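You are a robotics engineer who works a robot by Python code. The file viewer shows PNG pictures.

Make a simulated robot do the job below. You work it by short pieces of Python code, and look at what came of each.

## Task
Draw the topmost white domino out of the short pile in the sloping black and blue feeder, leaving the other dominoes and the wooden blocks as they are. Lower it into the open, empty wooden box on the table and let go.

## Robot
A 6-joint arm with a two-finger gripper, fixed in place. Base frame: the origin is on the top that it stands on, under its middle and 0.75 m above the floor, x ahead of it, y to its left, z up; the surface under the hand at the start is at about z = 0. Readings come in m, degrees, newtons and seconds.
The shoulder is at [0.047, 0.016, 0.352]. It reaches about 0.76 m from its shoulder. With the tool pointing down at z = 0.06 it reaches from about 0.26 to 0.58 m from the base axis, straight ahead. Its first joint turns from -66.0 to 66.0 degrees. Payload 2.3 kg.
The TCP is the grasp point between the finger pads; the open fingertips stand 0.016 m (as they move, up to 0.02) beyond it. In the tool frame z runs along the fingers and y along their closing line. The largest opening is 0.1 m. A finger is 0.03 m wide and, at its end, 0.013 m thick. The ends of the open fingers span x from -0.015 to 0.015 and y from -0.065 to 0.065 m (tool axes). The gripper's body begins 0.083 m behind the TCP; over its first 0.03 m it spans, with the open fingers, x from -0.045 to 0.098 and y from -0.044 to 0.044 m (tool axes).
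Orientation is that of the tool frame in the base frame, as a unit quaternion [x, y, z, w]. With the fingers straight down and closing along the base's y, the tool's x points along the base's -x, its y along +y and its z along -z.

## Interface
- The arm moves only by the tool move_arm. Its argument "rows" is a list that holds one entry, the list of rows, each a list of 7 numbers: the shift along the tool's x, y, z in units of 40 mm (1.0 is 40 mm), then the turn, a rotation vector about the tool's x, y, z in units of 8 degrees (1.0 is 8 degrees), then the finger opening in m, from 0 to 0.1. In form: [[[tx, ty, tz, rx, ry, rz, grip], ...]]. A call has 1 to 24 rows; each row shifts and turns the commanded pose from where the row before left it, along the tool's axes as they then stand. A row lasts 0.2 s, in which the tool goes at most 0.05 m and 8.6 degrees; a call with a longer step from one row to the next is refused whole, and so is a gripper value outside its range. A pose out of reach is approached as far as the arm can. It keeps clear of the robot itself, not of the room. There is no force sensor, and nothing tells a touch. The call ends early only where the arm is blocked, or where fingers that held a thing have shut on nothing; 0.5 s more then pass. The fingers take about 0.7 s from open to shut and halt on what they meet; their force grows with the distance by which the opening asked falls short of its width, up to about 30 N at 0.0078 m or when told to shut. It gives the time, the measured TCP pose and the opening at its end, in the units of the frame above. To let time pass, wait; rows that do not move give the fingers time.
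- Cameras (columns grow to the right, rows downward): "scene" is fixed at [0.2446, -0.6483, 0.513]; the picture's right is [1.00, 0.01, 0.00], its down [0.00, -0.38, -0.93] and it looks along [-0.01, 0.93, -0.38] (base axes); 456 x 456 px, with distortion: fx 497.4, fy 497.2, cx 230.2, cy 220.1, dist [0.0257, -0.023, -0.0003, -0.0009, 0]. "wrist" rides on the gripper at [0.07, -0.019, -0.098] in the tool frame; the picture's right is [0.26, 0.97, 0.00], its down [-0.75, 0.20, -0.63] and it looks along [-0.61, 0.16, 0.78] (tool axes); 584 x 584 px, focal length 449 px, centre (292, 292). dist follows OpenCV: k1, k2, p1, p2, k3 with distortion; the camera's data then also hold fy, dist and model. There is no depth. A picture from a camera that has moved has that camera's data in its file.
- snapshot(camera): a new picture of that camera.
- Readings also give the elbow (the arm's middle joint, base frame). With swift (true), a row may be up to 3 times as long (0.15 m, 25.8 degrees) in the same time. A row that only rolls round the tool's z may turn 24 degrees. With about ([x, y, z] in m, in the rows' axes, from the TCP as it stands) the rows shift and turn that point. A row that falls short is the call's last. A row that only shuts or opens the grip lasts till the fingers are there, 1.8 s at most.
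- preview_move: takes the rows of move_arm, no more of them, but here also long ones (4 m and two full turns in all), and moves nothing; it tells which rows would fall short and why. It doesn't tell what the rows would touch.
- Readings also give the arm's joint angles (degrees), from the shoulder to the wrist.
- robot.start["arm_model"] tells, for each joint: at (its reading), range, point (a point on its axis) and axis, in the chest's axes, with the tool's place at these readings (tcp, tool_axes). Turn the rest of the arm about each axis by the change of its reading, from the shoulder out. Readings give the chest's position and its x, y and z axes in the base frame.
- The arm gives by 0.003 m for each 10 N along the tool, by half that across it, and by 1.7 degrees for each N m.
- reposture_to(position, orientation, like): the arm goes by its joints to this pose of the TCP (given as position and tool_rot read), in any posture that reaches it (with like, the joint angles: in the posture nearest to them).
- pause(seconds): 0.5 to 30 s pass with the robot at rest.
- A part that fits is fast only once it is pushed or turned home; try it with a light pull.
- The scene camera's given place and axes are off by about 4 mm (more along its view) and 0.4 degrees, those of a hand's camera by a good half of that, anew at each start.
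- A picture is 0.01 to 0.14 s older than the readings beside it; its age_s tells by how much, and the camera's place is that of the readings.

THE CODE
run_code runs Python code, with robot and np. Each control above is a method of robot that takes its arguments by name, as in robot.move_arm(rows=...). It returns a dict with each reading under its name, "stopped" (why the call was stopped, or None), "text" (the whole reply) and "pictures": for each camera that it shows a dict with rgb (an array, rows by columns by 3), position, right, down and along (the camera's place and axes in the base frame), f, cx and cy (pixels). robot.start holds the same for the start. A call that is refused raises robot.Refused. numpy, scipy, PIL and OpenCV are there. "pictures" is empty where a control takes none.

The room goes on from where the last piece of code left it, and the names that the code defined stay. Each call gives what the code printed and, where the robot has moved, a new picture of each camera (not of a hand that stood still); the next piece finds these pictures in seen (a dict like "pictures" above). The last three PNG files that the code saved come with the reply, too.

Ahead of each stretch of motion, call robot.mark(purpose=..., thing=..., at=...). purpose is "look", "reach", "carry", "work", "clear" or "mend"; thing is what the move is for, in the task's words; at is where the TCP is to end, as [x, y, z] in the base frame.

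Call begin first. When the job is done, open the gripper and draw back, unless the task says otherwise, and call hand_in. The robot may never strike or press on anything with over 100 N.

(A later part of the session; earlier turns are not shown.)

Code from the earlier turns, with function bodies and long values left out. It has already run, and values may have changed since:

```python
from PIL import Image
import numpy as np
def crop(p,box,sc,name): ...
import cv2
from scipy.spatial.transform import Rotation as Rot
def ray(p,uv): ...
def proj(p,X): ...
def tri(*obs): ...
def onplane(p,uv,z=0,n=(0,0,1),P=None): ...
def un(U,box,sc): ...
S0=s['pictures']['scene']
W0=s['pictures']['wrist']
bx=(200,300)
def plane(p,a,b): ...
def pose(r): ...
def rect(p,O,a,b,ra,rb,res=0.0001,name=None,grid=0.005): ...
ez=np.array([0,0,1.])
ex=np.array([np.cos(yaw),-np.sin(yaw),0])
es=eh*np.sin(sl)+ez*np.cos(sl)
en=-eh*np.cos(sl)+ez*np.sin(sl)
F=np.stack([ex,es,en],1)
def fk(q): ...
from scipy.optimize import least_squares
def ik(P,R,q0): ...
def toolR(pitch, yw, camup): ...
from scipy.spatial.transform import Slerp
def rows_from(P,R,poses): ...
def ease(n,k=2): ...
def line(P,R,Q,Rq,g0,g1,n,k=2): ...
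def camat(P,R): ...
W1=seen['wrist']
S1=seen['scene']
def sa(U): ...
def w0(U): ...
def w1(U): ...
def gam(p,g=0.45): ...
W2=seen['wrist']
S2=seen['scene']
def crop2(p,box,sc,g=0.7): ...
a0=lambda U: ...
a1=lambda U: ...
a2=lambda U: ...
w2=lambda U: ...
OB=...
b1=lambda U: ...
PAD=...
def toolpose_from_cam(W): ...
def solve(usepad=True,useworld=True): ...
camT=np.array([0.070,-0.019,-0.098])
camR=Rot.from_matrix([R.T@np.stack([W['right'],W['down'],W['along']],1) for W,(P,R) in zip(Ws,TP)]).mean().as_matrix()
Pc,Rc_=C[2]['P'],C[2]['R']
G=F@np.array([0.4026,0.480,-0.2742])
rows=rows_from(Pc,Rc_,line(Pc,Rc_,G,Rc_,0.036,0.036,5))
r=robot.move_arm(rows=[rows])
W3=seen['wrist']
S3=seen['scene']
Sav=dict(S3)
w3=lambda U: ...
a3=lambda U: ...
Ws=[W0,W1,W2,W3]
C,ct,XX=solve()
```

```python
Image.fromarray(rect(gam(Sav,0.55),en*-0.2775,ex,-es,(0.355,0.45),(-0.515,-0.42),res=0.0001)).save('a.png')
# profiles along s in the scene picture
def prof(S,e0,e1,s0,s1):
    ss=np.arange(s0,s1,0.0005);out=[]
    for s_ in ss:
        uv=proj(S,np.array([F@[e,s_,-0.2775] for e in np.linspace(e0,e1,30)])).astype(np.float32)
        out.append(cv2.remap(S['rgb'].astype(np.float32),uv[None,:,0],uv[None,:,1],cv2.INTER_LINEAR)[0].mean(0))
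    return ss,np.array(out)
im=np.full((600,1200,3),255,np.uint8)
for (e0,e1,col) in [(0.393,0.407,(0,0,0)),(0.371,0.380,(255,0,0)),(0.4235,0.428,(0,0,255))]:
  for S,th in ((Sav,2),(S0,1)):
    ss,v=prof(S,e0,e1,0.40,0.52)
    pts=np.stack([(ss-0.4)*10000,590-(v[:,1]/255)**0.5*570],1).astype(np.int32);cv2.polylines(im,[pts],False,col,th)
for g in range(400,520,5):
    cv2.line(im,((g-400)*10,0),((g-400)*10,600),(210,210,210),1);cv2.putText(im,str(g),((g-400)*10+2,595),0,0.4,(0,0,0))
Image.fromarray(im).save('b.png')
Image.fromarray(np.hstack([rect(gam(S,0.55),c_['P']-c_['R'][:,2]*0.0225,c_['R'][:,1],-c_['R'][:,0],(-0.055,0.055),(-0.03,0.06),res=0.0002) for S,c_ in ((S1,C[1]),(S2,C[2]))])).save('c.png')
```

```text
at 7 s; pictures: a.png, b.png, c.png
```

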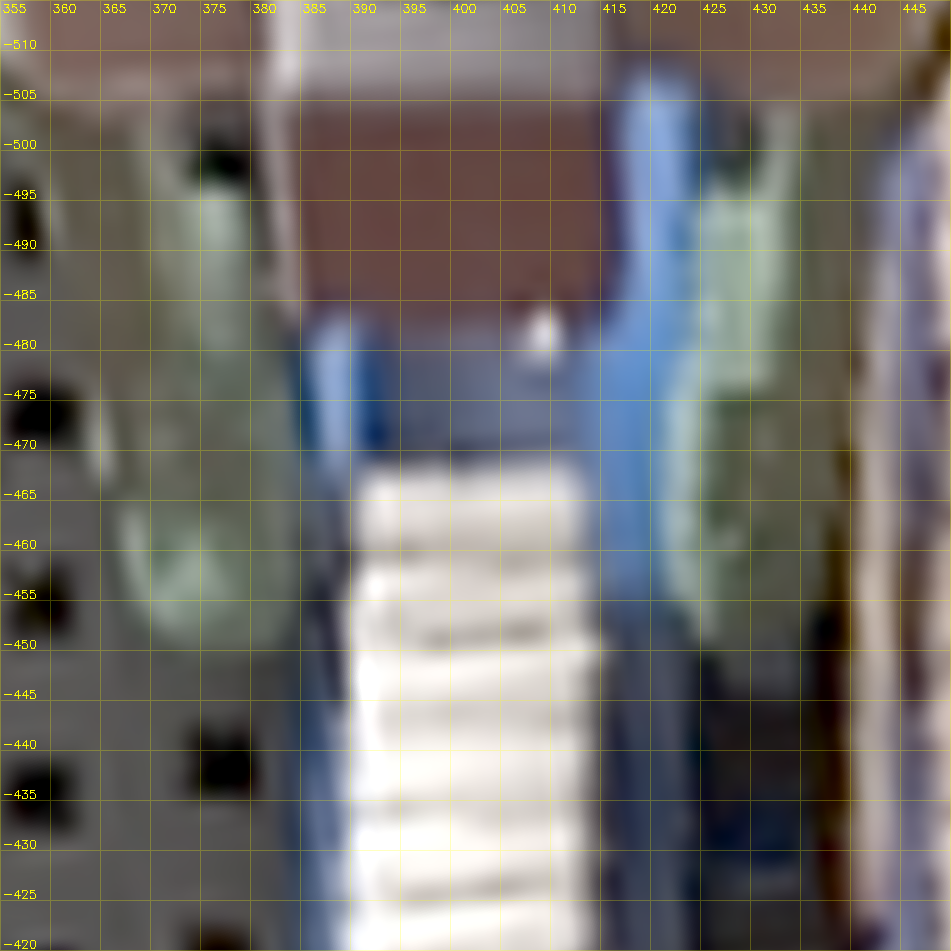

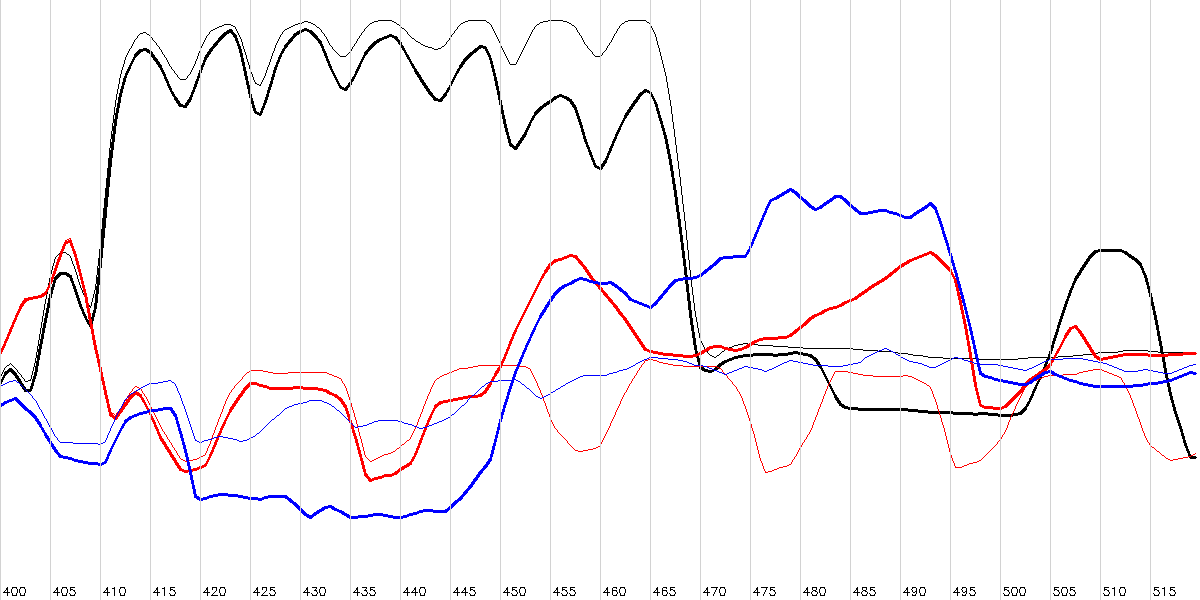

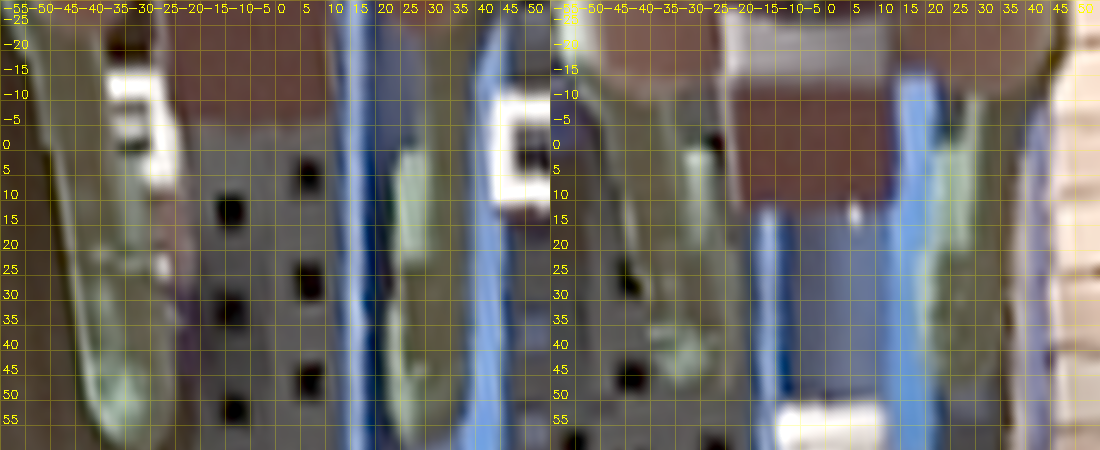

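```python
names=[k for k in OB if k!='shelf'];nv=4
TPs=[toolpose_from_cam(W) for W in Ws]
# pixel observations taken from the rectified views
seamS=[(k,proj(S0,F@[0.400,v,-0.2775])[0]) for k,v in zip(range(1,7),(0.4598,0.4514,0.4435,0.4344,0.426,0.4183))]
seamW={1:(0.4660,0.4576,0.4492,0.4408,0.4326,0.4243),2:(0.4666,0.4584,0.450,0.4417,0.4335,0.4252),3:(0.4675,0.4593,0.451,0.4427,0.4345,0.4263)}
seamW={i:[(k+1,proj(C[i],F@[0.4026,v,-0.2775])[0]) for k,v in enumerate(vs)] for i,vs in seamW.items()}
padS={1:proj(S0,C[1]['P']+C[1]['R']@[-0.011,0.0275,-0.0225])[0],2:proj(S0,C[2]['P']+C[2]['R']@[-0.0095,0.0255,-0.0225])[0],3:proj(S0,F@[0.4285,0.4858,-0.2775])[0]}
pad0=proj(S0,C[0]['P']+C[0]['R']@[0.0105,-0.056,-0.0278])[0]
tip0=proj(S0,C[0]['P']+C[0]['R']@[-0.0003,-0.056,0.0235])[0]
def joint(scene=True):
    X0=np.array([XX[k] for k in names]);o=14+6*nv+6+3
    def cams(x):
        Rc=camR@Rot.from_rotvec(x[3:6]).as_matrix();t=camT+camR@x[:3];out=[]
        for i,(P,R) in enumerate(TPs):
            d=x[14+6*i:20+6*i];P=P+d[:3];R=R@Rot.from_rotvec(d[3:]).as_matrix();M=R@Rc
            out.append(dict(position=P+R@t,right=M[:,0],down=M[:,1],along=M[:,2],f=448.7*(1+x[6]),cx=291.5,cy=291.5,rgb=Ws[i]['rgb'],P=P,R=R))
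        ct=dict(position=t,right=Rc[:,0],down=Rc[:,1],along=Rc[:,2],f=448.7*(1+x[6]),cx=291.5,cy=291.5)
        M0=np.stack([S0['right'],S0['down'],S0['along']],1);M=M0@Rot.from_rotvec(x[41:44]).as_matrix()
        sc=dict(S0);sc.update(position=S0['position']+M0@x[38:41],right=M[:,0],down=M[:,1],along=M[:,2])
        return out,ct,sc
    def f(x):
        C_,ct,sc=cams(x);X=x[o:].reshape(-1,3);res=[]
        for j,k in enumerate(names):
            for i,uv in OB[k].items(): res+=list((proj(C_[i],X[j])[0]-uv)/0.45)
        for i in range(3):
            w,y,z=x[7],x[8+2*i],x[9+2*i]
            res+=list(((proj(ct,[[w,-y,z],[-w,-y,z],[w,y,z],[-w,y,z]])-PAD[i])/0.8).ravel())
        top,th,ne=x[44:47];ws=1 if scene else 1e-3
        for i in seamW:
            for k,uv in seamW[i]: res.append((proj(C_[i],F@[0.4026,top-k*th,ne-0.0006])[0,1]-uv[1])/0.6)
        dv=(X[names.index('divL')]+X[names.index('divR')])/2
        res+=[(dv@es-top)/0.0004]
        for k,uv in seamS: res+=list(ws*(proj(sc,F@[0.4026,top-k*th,ne-0.0006])[0]-uv)/[2,0.4])
        for i,uv in padS.items():
            j=min(i,2);res+=list(ws*(proj(sc,C_[i]['P']+C_[i]['R']@[0,x[8+2*j]+0.003,x[9+2*j]])[0]-uv)/[1,0.3])
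        res+=list(ws*(proj(sc,C_[0]['P']+C_[0]['R']@[0,x[8]+0.002,x[9]-0.0005])[0]-pad0)/[2,0.4])
        res+=list(ws*(proj(sc,C_[0]['P']+C_[0]['R']@[0,-0.059,0.016])[0]-tip0)/[0.6,0.6])
        res+=list(x[:3]/[0.002,0.002,0.004])+list(x[3:6]/np.radians(0.25))+[x[6]/0.003]
        res+=list(x[38:41]/[0.004,0.004,0.008])+list(x[41:44]/np.radians(0.4))
        for i in range(nv): res+=list(x[14+6*i:17+6*i]/0.0005)+list(x[17+6*i:20+6*i]/np.radians(0.1))
        return np.array(res)
    x0=np.r_[np.zeros(7),0.01,0.043,-0.022,0.025,-0.022,0.022,-0.022,np.zeros(6*nv+6),0.474,0.0083,-0.278,X0.ravel()]
    r=least_squares(f,x0,x_scale=0.001);x=r.x;sd=np.sqrt(np.diag(np.linalg.inv(r.jac.T@r.jac)))
    C_,ct,sc=cams(x);XJ=dict(zip(names,x[o:].reshape(-1,3)))
    print('cost',r.cost,'dt',x[:3],sd[:3],np.degrees(x[3:6]),'scene',x[38:41],np.degrees(x[41:44]),'pad',x[7:14])
    print(' top,th,end',x[44:47],sd[44:47],'TCP',C_[3]['P']@F,'LW',XJ['LW']@F,'RW',XJ['RW']@F,'div',(XJ['divL']+XJ['divR'])@F/2)
    return C_,ct,sc,x
_=joint(False);CJ,ctJ,scJ,xJ=joint(True)
```

```text
cost 29.755516703880286 dt [ 0.0002 -0.0001  0.0007] [0.0002 0.0013 0.0029] [ 0.1965 -0.0019  0.019 ] scene [ 0. -0. -0.] [ 0.0004  0.     -0.0001] pad [ 0.0102  0.0415 -0.023   0.0253 -0.0221  0.0225 -0.0226]
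 top,th,end [ 0.4738  0.0084 -0.2785] [0.0019 0.0001 0.0029] TCP [ 0.4027  0.4803 -0.2748] LW [ 0.3862  0.4149 -0.3001] RW [ 0.4238  0.4151 -0.2983] div [ 0.4029  0.4739 -0.3028]
cost 33.825496005920336 dt [ 0.0002 -0.0008 -0.0023] [0.0002 0.0008 0.0012] [0.0047 0.0001 0.0165] scene [-0.0009 -0.0022 -0.0087] [ 0.2422  0.0334 -0.0601] pad [ 0.0106  0.0428 -0.0229  0.0261 -0.022   0.0232 -0.0224]
 top,th,end [ 0.4765  0.0084 -0.2765] [0.0007 0.0001 0.0012] TCP [ 0.4028  0.4801 -0.2748] LW [ 0.3857  0.4173 -0.298 ] RW [ 0.4233  0.4175 -0.2962] div [ 0.4023  0.4764 -0.3006]
at 7 s; pictures: none, as the robot has not moved
```

```python
Pc,Rc_=CJ[3]['P'],CJ[3]['R']
G=Pc+es*0.0027+en*0.0003-ex*0.0003
rows=rows_from(Pc,Rc_,[(G,Rc_,0.033),(G,Rc_,0.028),(G,Rc_,0.019),(G,Rc_,0.019)])
robot.mark(purpose='reach',thing='topmost white domino',at=G.tolist())
r=robot.move_arm(rows=[rows]);print(r['text'])
print(np.array(r['position'])@F)
```

```text
time: 8.6
position: [0.5407, 0.3781, 0.1878]
tool_rot: [0.757, 0.556, 0.277, -0.205]
gripper_width: 0.0245
joint angles: [-26.2, 66.5, 0.0, 52.8, 46.3, 40.5, 102.8]
elbow: [0.3, 0.1477, 0.4499]
joints allow a turn about the tool's z of: [70.0, -270.0]
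chest position: [-0.0003, -0.0003, 0.3533]
chest axes: [[1.0, 0.0, 0.0], [0.0, 1.0, 0.0], [0.0, 0.0, 1.0]]
[ 0.4029  0.4821 -0.2753]
at 9 s; pictures: scene, wrist
```

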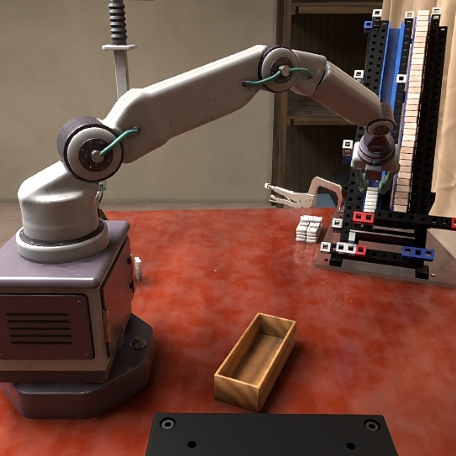

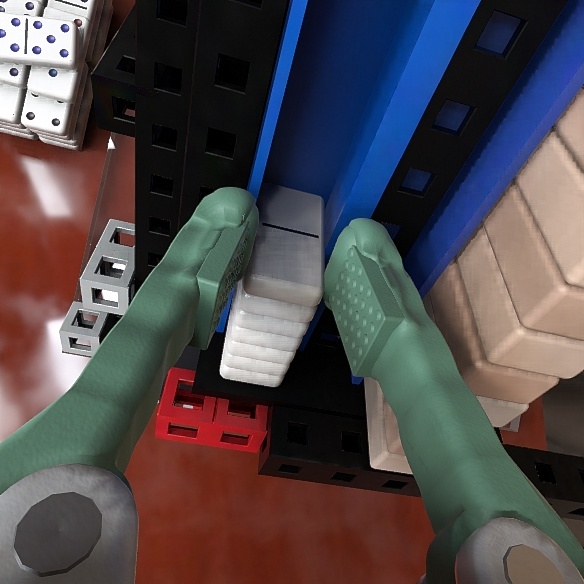

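```python
W4=seen['wrist']
Pc,Rc_=toolpose_from_cam(W4);print(Pc@F)
G=Pc+es*0.004+en*0.012
rows=rows_from(Pc,Rc_,[(Pc+es*0.0015+en*0.002,Rc_,0.019),(Pc+es*0.003+en*0.007,Rc_,0.019),(G,Rc_,0.019)])
robot.mark(purpose='work',thing='topmost white domino',at=G.tolist())
r=robot.move_arm(rows=[rows]);print(r['text'])
W5=robot.snapshot(camera='wrist')['pictures']['wrist']
Image.fromarray(np.hstack([crop2(W,(200,170,360,410),4) for W in (W4,W5)])).save('a.png')
```

```text
[ 0.4023  0.4833 -0.2737]
time: 9.6
position: [0.5388, 0.3718, 0.1985]
tool_rot: [0.756, 0.557, 0.276, -0.205]
gripper_width: 0.0245
joint angles: [-25.8, 64.1, 0.0, 55.3, 46.5, 40.7, 102.1]
elbow: [0.2949, 0.1411, 0.4585]
joints allow a turn about the tool's z of: [70.0, -270.0]
chest position: [-0.0003, -0.0003, 0.3533]
chest axes: [[1.0, 0.0, 0.0], [0.0, 1.0, 0.0], [0.0, 0.0, 1.0]]
at 10 s; pictures: scene, wrist, a.png
```

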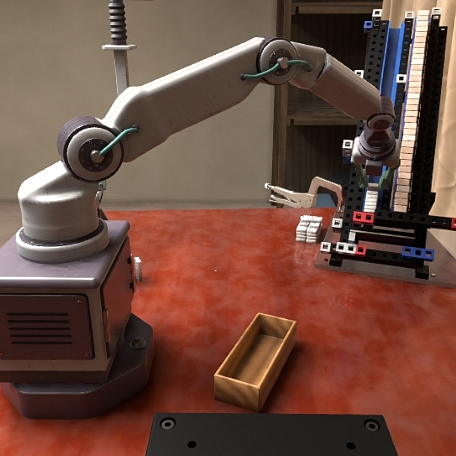

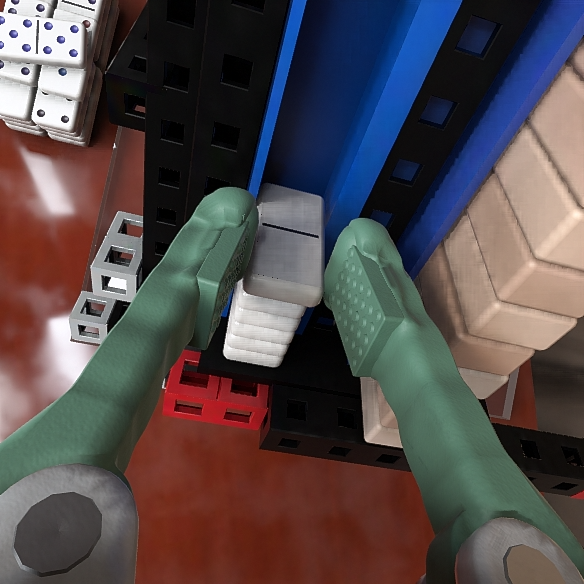

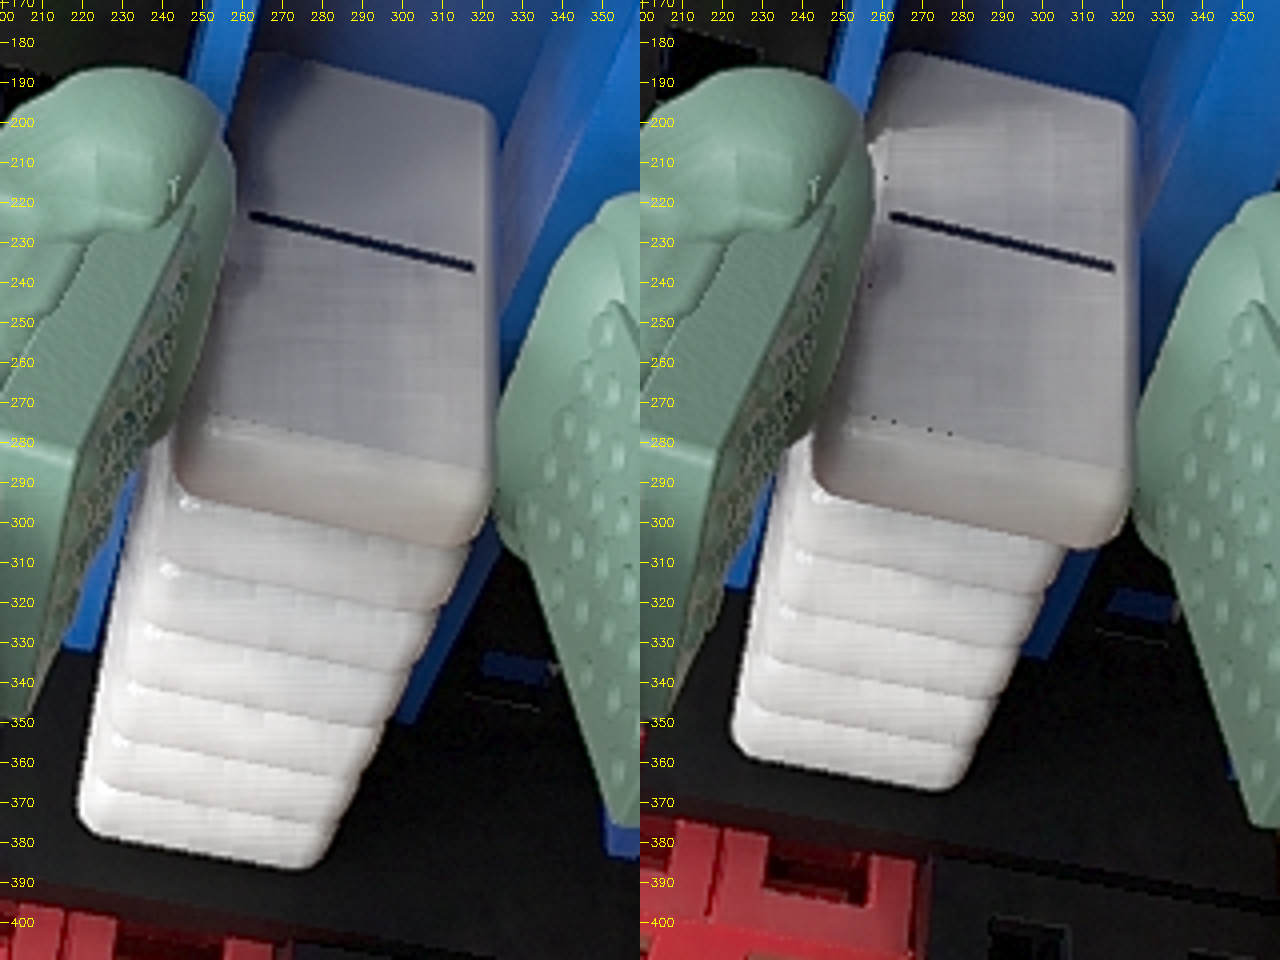

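```python
print(tri((scJ,un((770,171),bx,8)),(CJ[0],un((531,297),(170,0),8))))
for nm,U in {'bl':(120,797),'br':(474,905)}.items(): print(nm,onplane(scJ,un(U,bx,8),0))
for h in (0.042,0.045):
    cs=np.array([onplane(scJ,un(U,bx,8),h) for U in [(113,600),(475,705),(770,171),(468,100)]]);ci=np.array([onplane(scJ,un(U,bx,8),h) for U in [(145,592),(463,685),(743,180),(480,115)]])
    print(h,cs,cs.mean(0),np.linalg.norm(cs-np.roll(cs,1,0),axis=1),np.linalg.norm(ci-np.roll(ci,1,0),axis=1));d=cs[2]+cs[3]-cs[0]-cs[1];print(np.degrees(np.arctan2(d[0],d[1])))
def calcam(W):
    P,R=toolpose_from_cam(W);return dict(position=P+R@ctJ['position'],right=R@ctJ['right'],down=R@ctJ['down'],along=R@ctJ['along'],f=ctJ['f'],cx=291.5,cy=291.5,rgb=W['rgb'],P=P,R=R)
c4=calcam(W4)
dom=np.array([[e,s_,n] for e in (0.3903,0.4143) for s_ in (0.4681,0.4765) for n in (-0.2765,-0.3248)])@F.T
domT=(dom-c4['P'])@c4['R'];print(domT,proj(ctJ,domT))
q=r['joint angles']
for pt in (40,45,50,55,60):
    Rb=toolR(pt,23,1);w=domT@Rb.T;z=0.006-w[:,2].min();hb=np.array([np.sin(np.radians(23)),np.cos(np.radians(23)),0])
    Pb=np.array([0.28,-0.005,z])
    print(pt,z,(w@hb).min(),(w@hb).max(),ik(Pb,Rb,[25,68,0,135,118,40,-38]),ik(Pb+[0,0,0.08],Rb,[25,68,0,135,118,40,-38]))
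```

```text
(array([0.3484, 0.0665, 0.0431]), [0.001, 0.001])
bl [ 0.2146 -0.0745  0.    ]
br [ 0.2785 -0.1007  0.    ]
0.042 [[ 0.2136 -0.0715  0.042 ]
 [ 0.2779 -0.0983  0.042 ]
 [ 0.3475  0.0679  0.042 ]
 [ 0.2844  0.0947  0.042 ]] [ 0.2808 -0.0018  0.042 ] [0.1807 0.0696 0.1802 0.0686] [0.1718 0.0615 0.1707 0.0599]
22.895357586852796
0.045 [[ 0.2138 -0.0752  0.045 ]
 [ 0.2776 -0.1018  0.045 ]
 [ 0.3469  0.0634  0.045 ]
 [ 0.2841  0.09    0.045 ]] [ 0.2806 -0.0059  0.045 ] [0.1795 0.0691 0.1791 0.0682] [0.1707 0.0611 0.1697 0.0595]
22.895357586852803
[[-0.0145 -0.012   0.0052]
 [-0.0068 -0.0118  0.0529]
 [-0.0062 -0.012   0.0039]
 [ 0.0015 -0.0118  0.0516]
 [-0.0145  0.012   0.0051]
 [-0.0068  0.0122  0.0528]
 [-0.0062  0.012   0.0038]
 [ 0.0015  0.0122  0.0515]] [[241.0427 293.1952]
 [256.494  197.0109]
 [246.0617 274.5971]
 [261.0903 178.5087]
 [317.2532 308.7757]
 [317.9658 211.8032]
 [325.6233 291.4295]
 [324.7231 194.2764]]
40 0.04524917666613855 -0.005403395511553003 0.04045599211106439 (array([ 35.6,  73.1,   0. , 131. ,  98.4,  49.1, -31.8]), np.float64(0.0)) (array([ 35.6,  54.9,   0. , 141.1,  91.2,  48.4, -21. ]), np.float64(0.0))
45 0.04825059816892818 -0.006641623910342339 0.03750991158632162 (array([ 32.9,  69.7,   0. , 134. , 103.9,  45.9, -33.5]), np.float64(0.0)) (array([ 32.9,  50.7,   0. , 143. ,  94.1,  44.3, -19.6]), np.float64(0.0))
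50 0.05093046710804359 -0.007829305540851804 0.0342783579853031 (array([ 30. ,  66.5,  -0. , 136.5, 109.6,  42.6, -34.9]), np.float64(0.0)) (array([ 30. ,  46.8,  -0. , 144.6,  96.8,  40. , -17.8]), np.float64(0.0))
55 0.053268388062708984 -0.008957401428731453 0.030785925382177955 (array([ 26.7,  63.4,  -0. , 138.6, 115.4,  39.3, -36.1]), np.float64(0.0)) (array([ 26.7,  43.2,   0. , 145.7,  98.9,  35.4, -15.5]), np.float64(0.0))
60 0.055246568042784105 -0.010017326083111592 0.027059193297844456 (array([ 23.3,  60.7,  -0. , 140.1, 121.3,  35.8, -37.2]), np.float64(0.0)) (array([ 23.3,  40. ,  -0. , 146.3, 100.5,  30.6, -12.5]), np.float64(0.0))
at 10 s; pictures: none, as the robot has not moved
```

```python
Pc,Rc_=toolpose_from_cam(W5)
hb=np.array([np.sin(np.radians(22.9)),np.cos(np.radians(22.9)),0]);wb=np.array([hb[1],-hb[0],0])
BC=np.array([0.2808,-0.003,0]);Rb=toolR(50,22.9,1)
H=BC+hb*0.005+ez*0.110
cp=[Pc,Pc+en*0.17+es*0.01,H+ez*0.11+hb*0.05+wb*0.02,H]
u=np.linspace(0,1,400)[:,None];cur=(1-u)**3*cp[0]+3*u*(1-u)**2*cp[1]+3*u*u*(1-u)*cp[2]+u**3*cp[3]
# keep the first 45 mm exactly along the channel
L=np.r_[0,np.cumsum(np.linalg.norm(np.diff(cur,axis=0),axis=1))]
wgt=np.clip((0.14-L)/0.10,0,1);wgt=wgt*wgt*(3-2*wgt);cur=cur-np.outer(((cur-Pc)@ex)*wgt,ex)
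L=np.r_[0,np.cumsum(np.linalg.norm(np.diff(cur,axis=0),axis=1))]
sl_=Slerp([0,1],Rot.from_matrix([Rc_,Rb]));ps=[]
for e in ease(19,4):
    l=e*L[-1];Q=np.array([np.interp(l,L,cur[:,j]) for j in range(3)]);ps.append((Q,sl_(float(np.clip((l-0.06)/(L[-1]-0.06),0,1))).as_matrix(),0.019))
rows=rows_from(Pc,Rc_,ps);q=r['joint angles']
for (Q,Rq,g),ro in zip(ps,rows): q,c=ik(Q,Rq,q);print(Q,Q@F,round(np.linalg.norm(ro[:3])*40),q)
print(robot.preview_move(rows=[rows])['text'])
```

```text
[0.5376 0.3675 0.2047] [ 0.403   0.4878 -0.256 ] 7 [-25.4  63.1   0.   56.5  46.8  40.9 101.5]
[0.5344 0.3575 0.2134] [ 0.403   0.4875 -0.2423] 14 [-24.6  60.5   0.   60.1  47.8  40.8  99.6]
[0.5293 0.3412 0.2248] [ 0.403   0.4851 -0.2219] 21 [-23.2  56.8  -0.   65.3  49.2  40.7  96.7]
[0.5209 0.3181 0.2369] [ 0.4019  0.4784 -0.1955] 27 [-21.2  52.1   0.   72.2  51.4  40.4  92.5]
[0.5047 0.2899 0.2469] [ 0.3949  0.4654 -0.1647] 34 [-18.9  46.4   0.   81.8  55.1  39.3  86.3]
[0.4843 0.2629 0.2522] [ 0.3836  0.4488 -0.1371] 34 [-16.7  41.1  -0.   91.4  59.4  38.1  79.3]
[0.4657 0.2342 0.2536] [ 0.3744  0.4285 -0.1112] 34 [-13.8  36.9   0.   99.6  63.3  37.6  72.1]
[0.4465 0.206  0.2515] [ 0.3645  0.4057 -0.0877] 34 [-10.7  33.6   0.  107.3  67.3  37.4  64.6]
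[0.4269 0.1785 0.2464] [ 0.354   0.3809 -0.0665] 34 [ -7.3  31.    0.  114.3  71.2  37.5  56.6]
[0.4071 0.1517 0.2386] [ 0.3431  0.3545 -0.0477] 34 [ -3.6  29.4   0.  120.8  75.   37.8  48.3]
[0.3873 0.1258 0.2284] [ 0.3319  0.3268 -0.031 ] 34 [  0.5  28.7   0.  126.7  78.8  38.2  39.4]
[0.3676 0.1008 0.2157] [ 0.3206  0.2979 -0.0167] 34 [  4.9  29.1  -0.  132.   82.4  38.7  30. ]
[0.3483 0.0769 0.2006] [ 0.3094  0.2679 -0.0047] 34 [  9.6  30.8   0.  136.4  86.1  39.2  20. ]
[0.3296 0.0544 0.183 ] [0.2982 0.2369 0.0044] 34 [ 14.6  34.   -0.  140.   89.8  39.7   9.4]
[0.3118 0.0336 0.1624] [0.2875 0.2049 0.0102] 34 [ 19.6  38.7  -0.  142.5  93.7  40.1  -1.8]
[0.2988 0.0188 0.1435] [0.2795 0.1788 0.0116] 27 [ 23.5  43.5  -0.  143.5  97.1  40.4 -10.8]
[0.29   0.0093 0.1276] [0.274  0.1591 0.0102] 21 [ 26.2  47.7   0.  143.7  99.9  40.6 -17.5]
[0.285  0.0039 0.116 ] [0.2708 0.146  0.0077] 14 [ 27.7  50.7   0.  143.4 101.8  40.9 -21.8]
[0.2827 0.0016 0.11  ] [0.2693 0.1396 0.006 ] 7 [ 28.4  52.3   0.  143.2 102.8  41.  -23.9]
every row is in reach
at 10 s; pictures: scene, wrist
```

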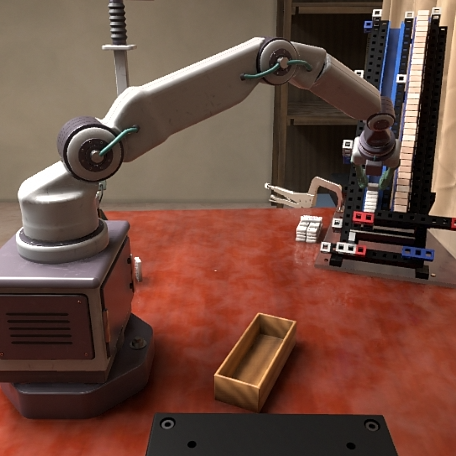

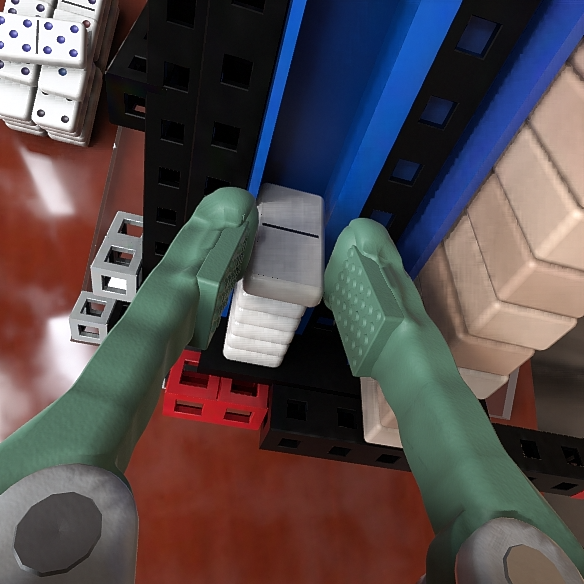

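```python
from math import comb
cp=np.array([Pc,Pc+en*0.07+es*0.008,Pc+en*0.16+es*0.008,H+ez*0.16+hb*0.13+wb*0.04,H+ez*0.07+hb*0.02,H])
cur=sum(comb(5,i)*u**i*(1-u)**(5-i)*cp[i] for i in range(6))
L=np.r_[0,np.cumsum(np.linalg.norm(np.diff(cur,axis=0),axis=1))];ps=[]
for e in ease(19,4):
    l=e*L[-1];Q=np.array([np.interp(l,L,cur[:,j]) for j in range(3)]);ps.append((Q,sl_(float(np.clip((l-0.06)/(L[-1]-0.06),0,1))).as_matrix(),0.019))
rows=rows_from(Pc,Rc_,ps)
first=np.array([p[0]@F for p in ps[:5]]);print(first)
pv=robot.preview_move(rows=[rows])['text'];print(pv)
assert 'every row' in pv and first[:3,1].min()>0.487 and abs(first[:3,0]-Pc@ex).max()<0.002
robot.mark(purpose='carry',thing='topmost white domino',at=H.tolist())
r=robot.move_arm(rows=[rows]);print(r['text'])
```

```text
[[ 0.403   0.4883 -0.2559]
 [ 0.4029  0.4893 -0.2418]
 [ 0.402   0.4892 -0.2208]
 [ 0.3992  0.4852 -0.1931]
 [ 0.393   0.4741 -0.1604]]
every row is in reach
time: 13.8
position: [0.2801, 0.0024, 0.111]
tool_rot: [0.785, 0.519, 0.282, -0.186]
gripper_width: 0.0245
joint angles: [28.1, 51.8, 0.0, 144.1, 104.0, 40.8, -24.7]
elbow: [0.2625, -0.1413, 0.5147]
joints allow a turn about the tool's z of: [190.0, -140.0]
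chest position: [-0.0003, -0.0003, 0.3533]
chest axes: [[1.0, 0.0, 0.0], [0.0, 1.0, 0.0], [0.0, 0.0, 1.0]]
at 14 s; pictures: scene, wrist
```

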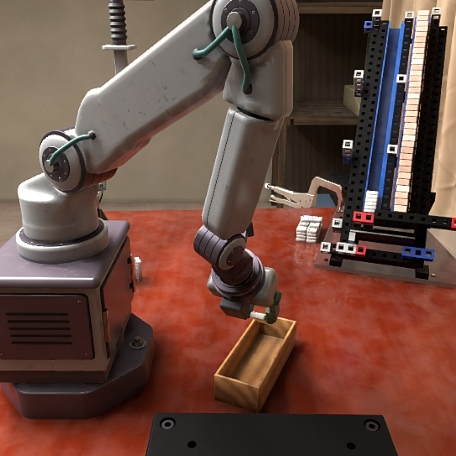

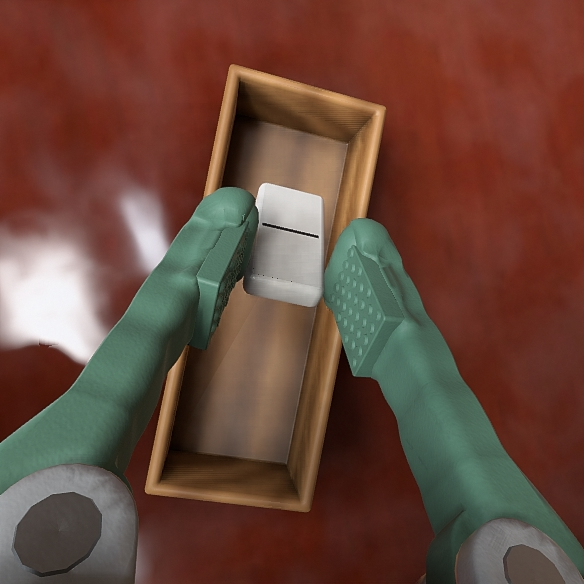

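```python
W6=seen['wrist'];S6=seen['scene'];c6=calcam(W6)
FB=np.stack([wb,hb,ez],1)
print((c6['P']-BC)@FB,FB.T@c6['R'])
for U,uv in zip([(113,600),(475,705),(770,171),(468,100)],[(144.5,492.5),(310,512.5),(386,106),(230,63.5)]):
    X,e=tri((scJ,un(U,bx,8)),(c6,uv));print((X-BC)@FB,e)
X,e=tri((scJ,un((483,268),bx,8)),(c6,(236,115)));print('floor',(X-BC)@FB,e)
Image.fromarray(np.hstack([rect(c6,BC+ez*h,wb,-hb,(-0.05,0.05),(-0.1,0.1),res=0.0002) for h in (0.043,0.004)])).save('a.png')
sc6=dict(scJ);sc6['rgb']=gam(S6,0.6)['rgb']
crop(gam(S6,0.6),(215,270,305,360),10,'b.png')
ct6=dict(ctJ);ct6['rgb']=W6['rgb']
rect(ct6,np.array([0.0,0,0]),np.array([0,1,0.]),np.array([0,0,-1.]),(-0.05,0.05),(-0.045,0.04),name='c.png')
```

```text
[-0.0017  0.0055  0.1113] [[ 0.0025  1.      0.0023]
 [ 0.7704 -0.0034  0.6375]
 [ 0.6375  0.0002 -0.7704]]
[-0.034  -0.0905  0.0431] [0.0006, 0.0006]
[ 0.036  -0.0904  0.0438] [0.0011, 0.0011]
[0.0349 0.0911 0.0431] [0.0011, 0.0011]
[-0.0345  0.0917  0.0419] [0.0003, 0.0003]
floor [-0.0286  0.0862  0.0033] [0.0003, 0.0003]
at 14 s; pictures: a.png, b.png, c.png
```

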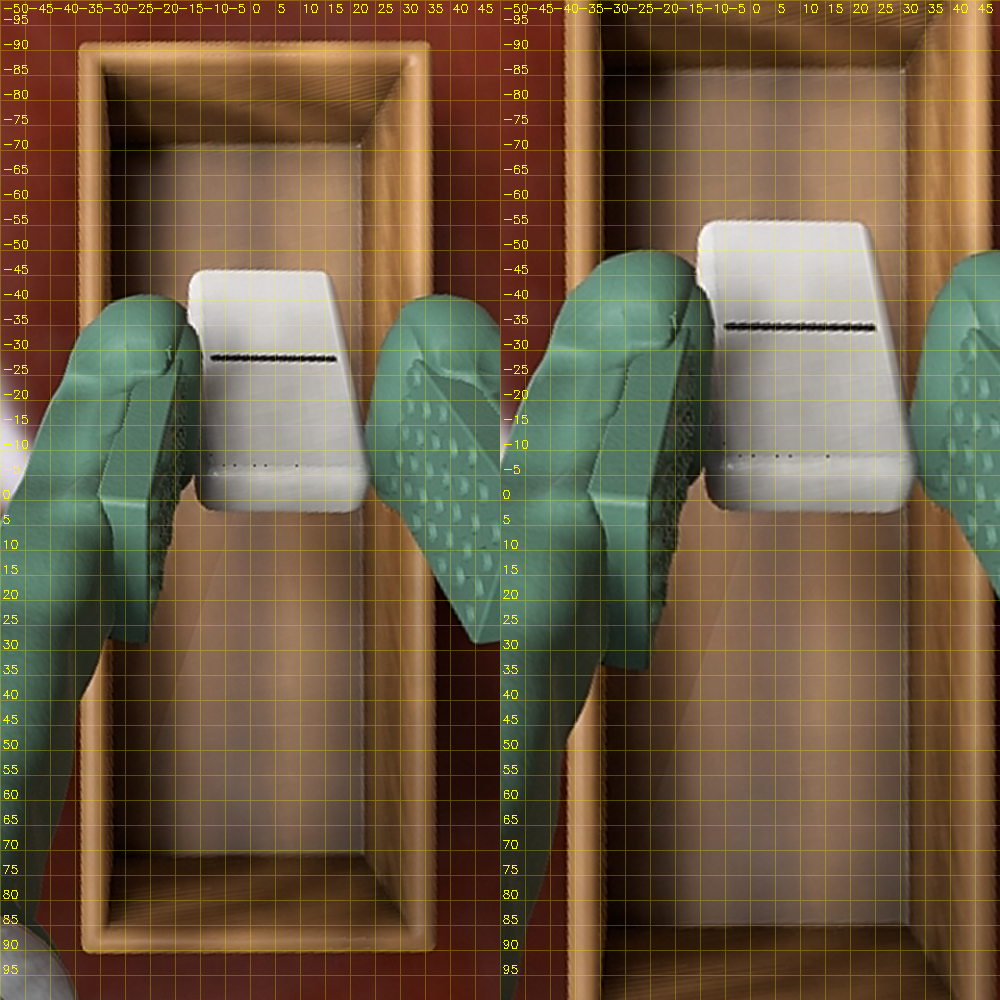

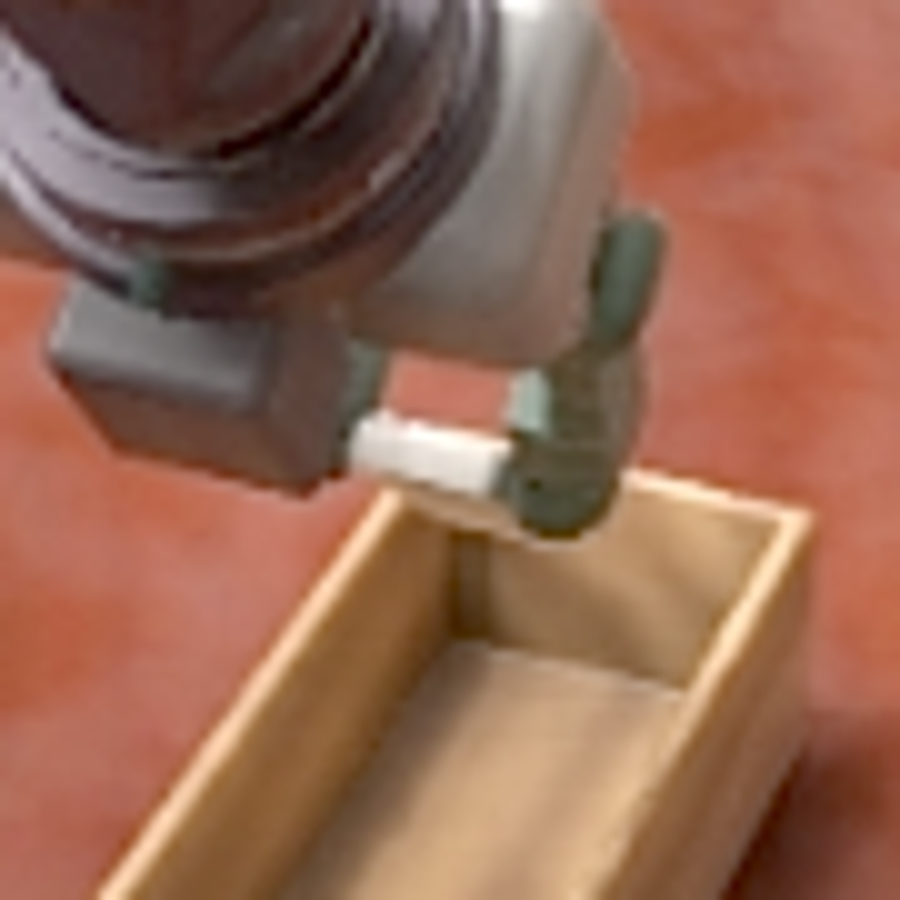

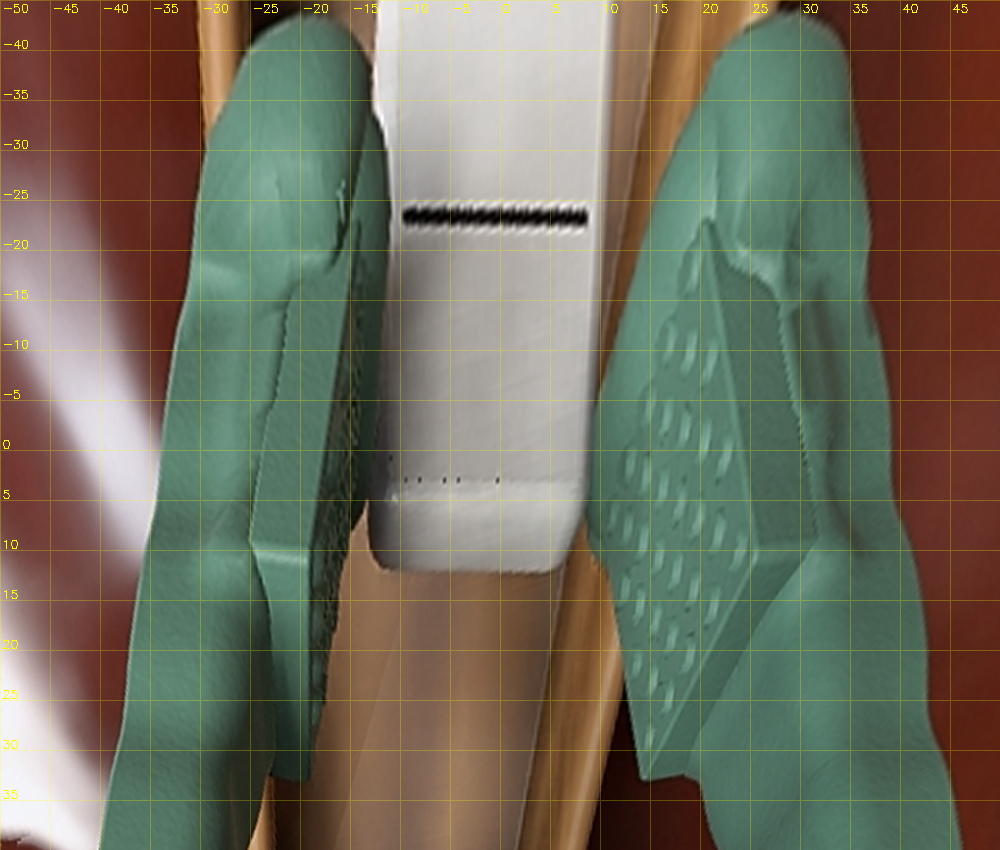

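```python
Pc,Rc_=c6['P'],c6['R']
Rb=toolR(67,22.7,1)
G=BC+wb*0.0008+hb*0.018+ez*0.068
rows=rows_from(Pc,Rc_,line(Pc,Rc_,G,Rb,0.019,0.019,6))
pv=robot.preview_move(rows=[rows])['text'];print(pv);assert 'every row' in pv
robot.mark(purpose='carry',thing='topmost white domino',at=G.tolist())
r=robot.move_arm(rows=[rows]);print(r['text'])
W7=robot.snapshot(camera='wrist')['pictures']['wrist'];c7=calcam(W7)
print((c7['P']-BC)@FB,FB.T@c7['R'],(c7['P']+domT@c7['R'].T)[:,2].min())
Image.fromarray(np.hstack([rect(c7,BC+ez*h,wb,-hb,(-0.05,0.05),(-0.1,0.1),res=0.0002) for h in (0.043,0.004)])).save('a.png')
```

```text
every row is in reach
time: 15.3
position: [0.2866, 0.0132, 0.0656]
tool_rot: [0.818, 0.54, 0.167, -0.11]
gripper_width: 0.0245
joint angles: [13.9, 54.5, 0.0, 142.0, 129.8, 30.2, -34.1]
elbow: [0.2985, -0.0729, 0.5043]
joints allow a turn about the tool's z of: [200.0, -130.0]
chest position: [-0.0003, -0.0003, 0.3533]
chest axes: [[1.0, 0.0, 0.0], [0.0, 1.0, 0.0], [0.0, 0.0, 1.0]]
[-0.0011  0.0176  0.0683] [[ 0.0009  1.     -0.0002]
 [ 0.9197 -0.0007  0.3925]
 [ 0.3925 -0.0006 -0.9197]] 0.016929110751075553
at 15 s; pictures: scene, wrist, a.png
```

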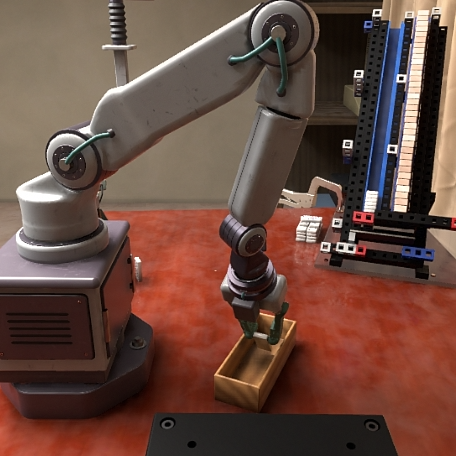

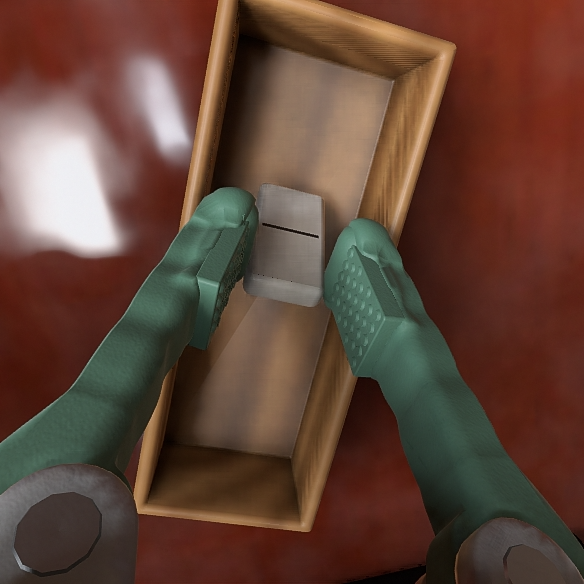

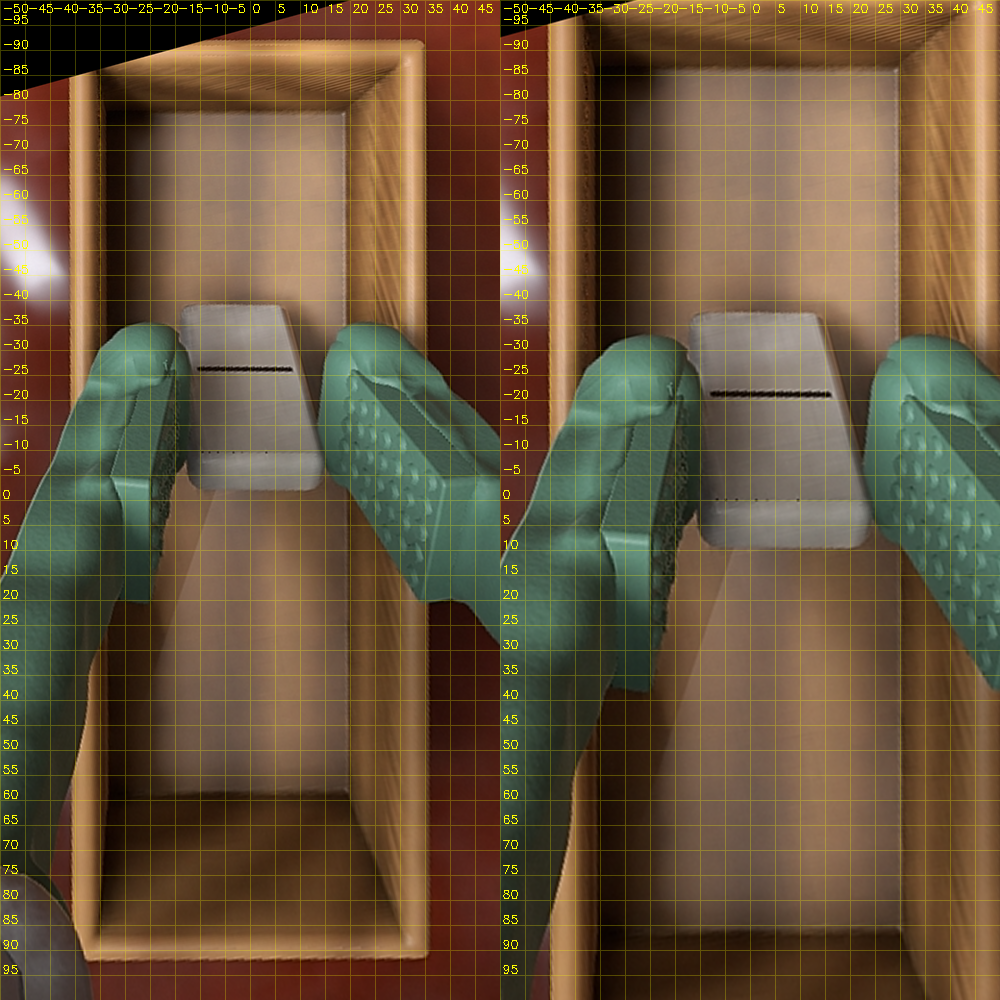

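```python
Pc,Rc_=c7['P'],c7['R']
G=Pc+wb*0.0008-ez*0.0115
rows=rows_from(Pc,Rc_,line(Pc,Rc_,G,Rc_,0.019,0.019,3))
robot.mark(purpose='carry',thing='topmost white domino',at=G.tolist())
r=robot.move_arm(rows=[rows]);print(r['text'])
assert r['stopped'] is None
robot.mark(purpose='clear',thing='topmost white domino',at=G.tolist())
r=robot.move_arm(rows=[[[0,0,0,0,0,0,0.028]]]);print(r['text'])
```

```text
time: 16.2
position: [0.2888, 0.0115, 0.0563]
tool_rot: [0.817, 0.54, 0.168, -0.109]
gripper_width: 0.0245
joint angles: [14.2, 57.1, 0.0, 140.8, 131.2, 31.1, -36.0]
elbow: [0.3036, -0.0792, 0.4926]
joints allow a turn about the tool's z of: [210.0, -130.0]
chest position: [-0.0003, -0.0003, 0.3533]
chest axes: [[1.0, 0.0, 0.0], [0.0, 1.0, 0.0], [0.0, 0.0, 1.0]]
time: 16.8
position: [0.2882, 0.0123, 0.0546]
tool_rot: [0.817, 0.54, 0.168, -0.109]
gripper_width: 0.0279
joint angles: [14.1, 57.5, 0.0, 140.6, 131.5, 31.2, -36.3]
elbow: [0.3043, -0.0775, 0.4882]
joints allow a turn about the tool's z of: [210.0, -130.0]
chest position: [-0.0003, -0.0003, 0.3533]
chest axes: [[1.0, 0.0, 0.0], [0.0, 1.0, 0.0], [0.0, 0.0, 1.0]]
at 17 s; pictures: scene, wrist
```

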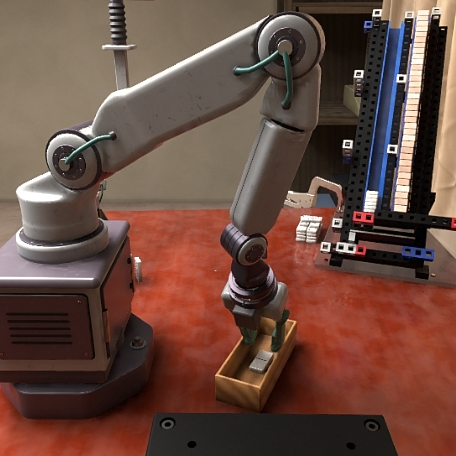

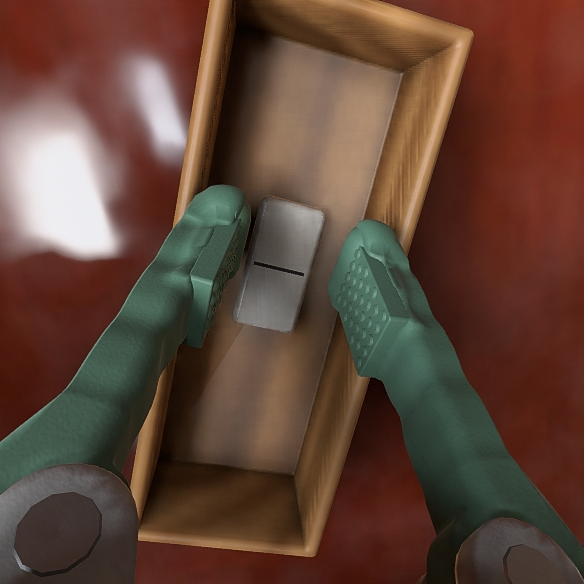

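```python
Pc,Rc_=toolpose_from_cam(seen['wrist'])
xx=np.array([1.,0,0])
ps=[(Pc+ez*dz+xx*dx,Rc_,g) for dz,dx,g in [(0.008,0,0.028),(0.024,0,0.028),(0.046,0.003,0.028),(0.07,0.010,0.045),(0.092,0.018,0.065),(0.107,0.025,0.085),(0.114,0.028,0.1)]]
rows=rows_from(Pc,Rc_,ps)
pv=robot.preview_move(rows=[rows])['text'];print(pv);assert 'every row' in pv
robot.mark(purpose='clear',thing='topmost white domino',at=ps[-1][0].tolist())
r=robot.move_arm(rows=[rows]);print(r['text'])
S9=robot.snapshot(camera='scene')['pictures']['scene']
Image.fromarray(np.hstack([crop2(S,(345,150,430,240),7,1) for S in (S0,S9)])).save('a.png')
Image.fromarray(np.hstack([crop2(S,(205,305,305,420),6,1) for S in (S0,S9)])).save('b.png')
```

```text
every row is in reach
time: 18.7
position: [0.3158, 0.0116, 0.1674]
tool_rot: [0.817, 0.54, 0.169, -0.11]
gripper_width: 0.0998
joint angles: [12.9, 29.5, 0.0, 139.6, 75.2, 23.8, 27.0]
elbow: [0.2158, -0.0518, 0.5982]
joints allow a turn about the tool's z of: [140.0, -200.0]
chest position: [-0.0003, -0.0003, 0.3533]
chest axes: [[1.0, 0.0, 0.0], [0.0, 1.0, 0.0], [0.0, 0.0, 1.0]]
at 19 s; pictures: scene, wrist, a.png, b.png
```

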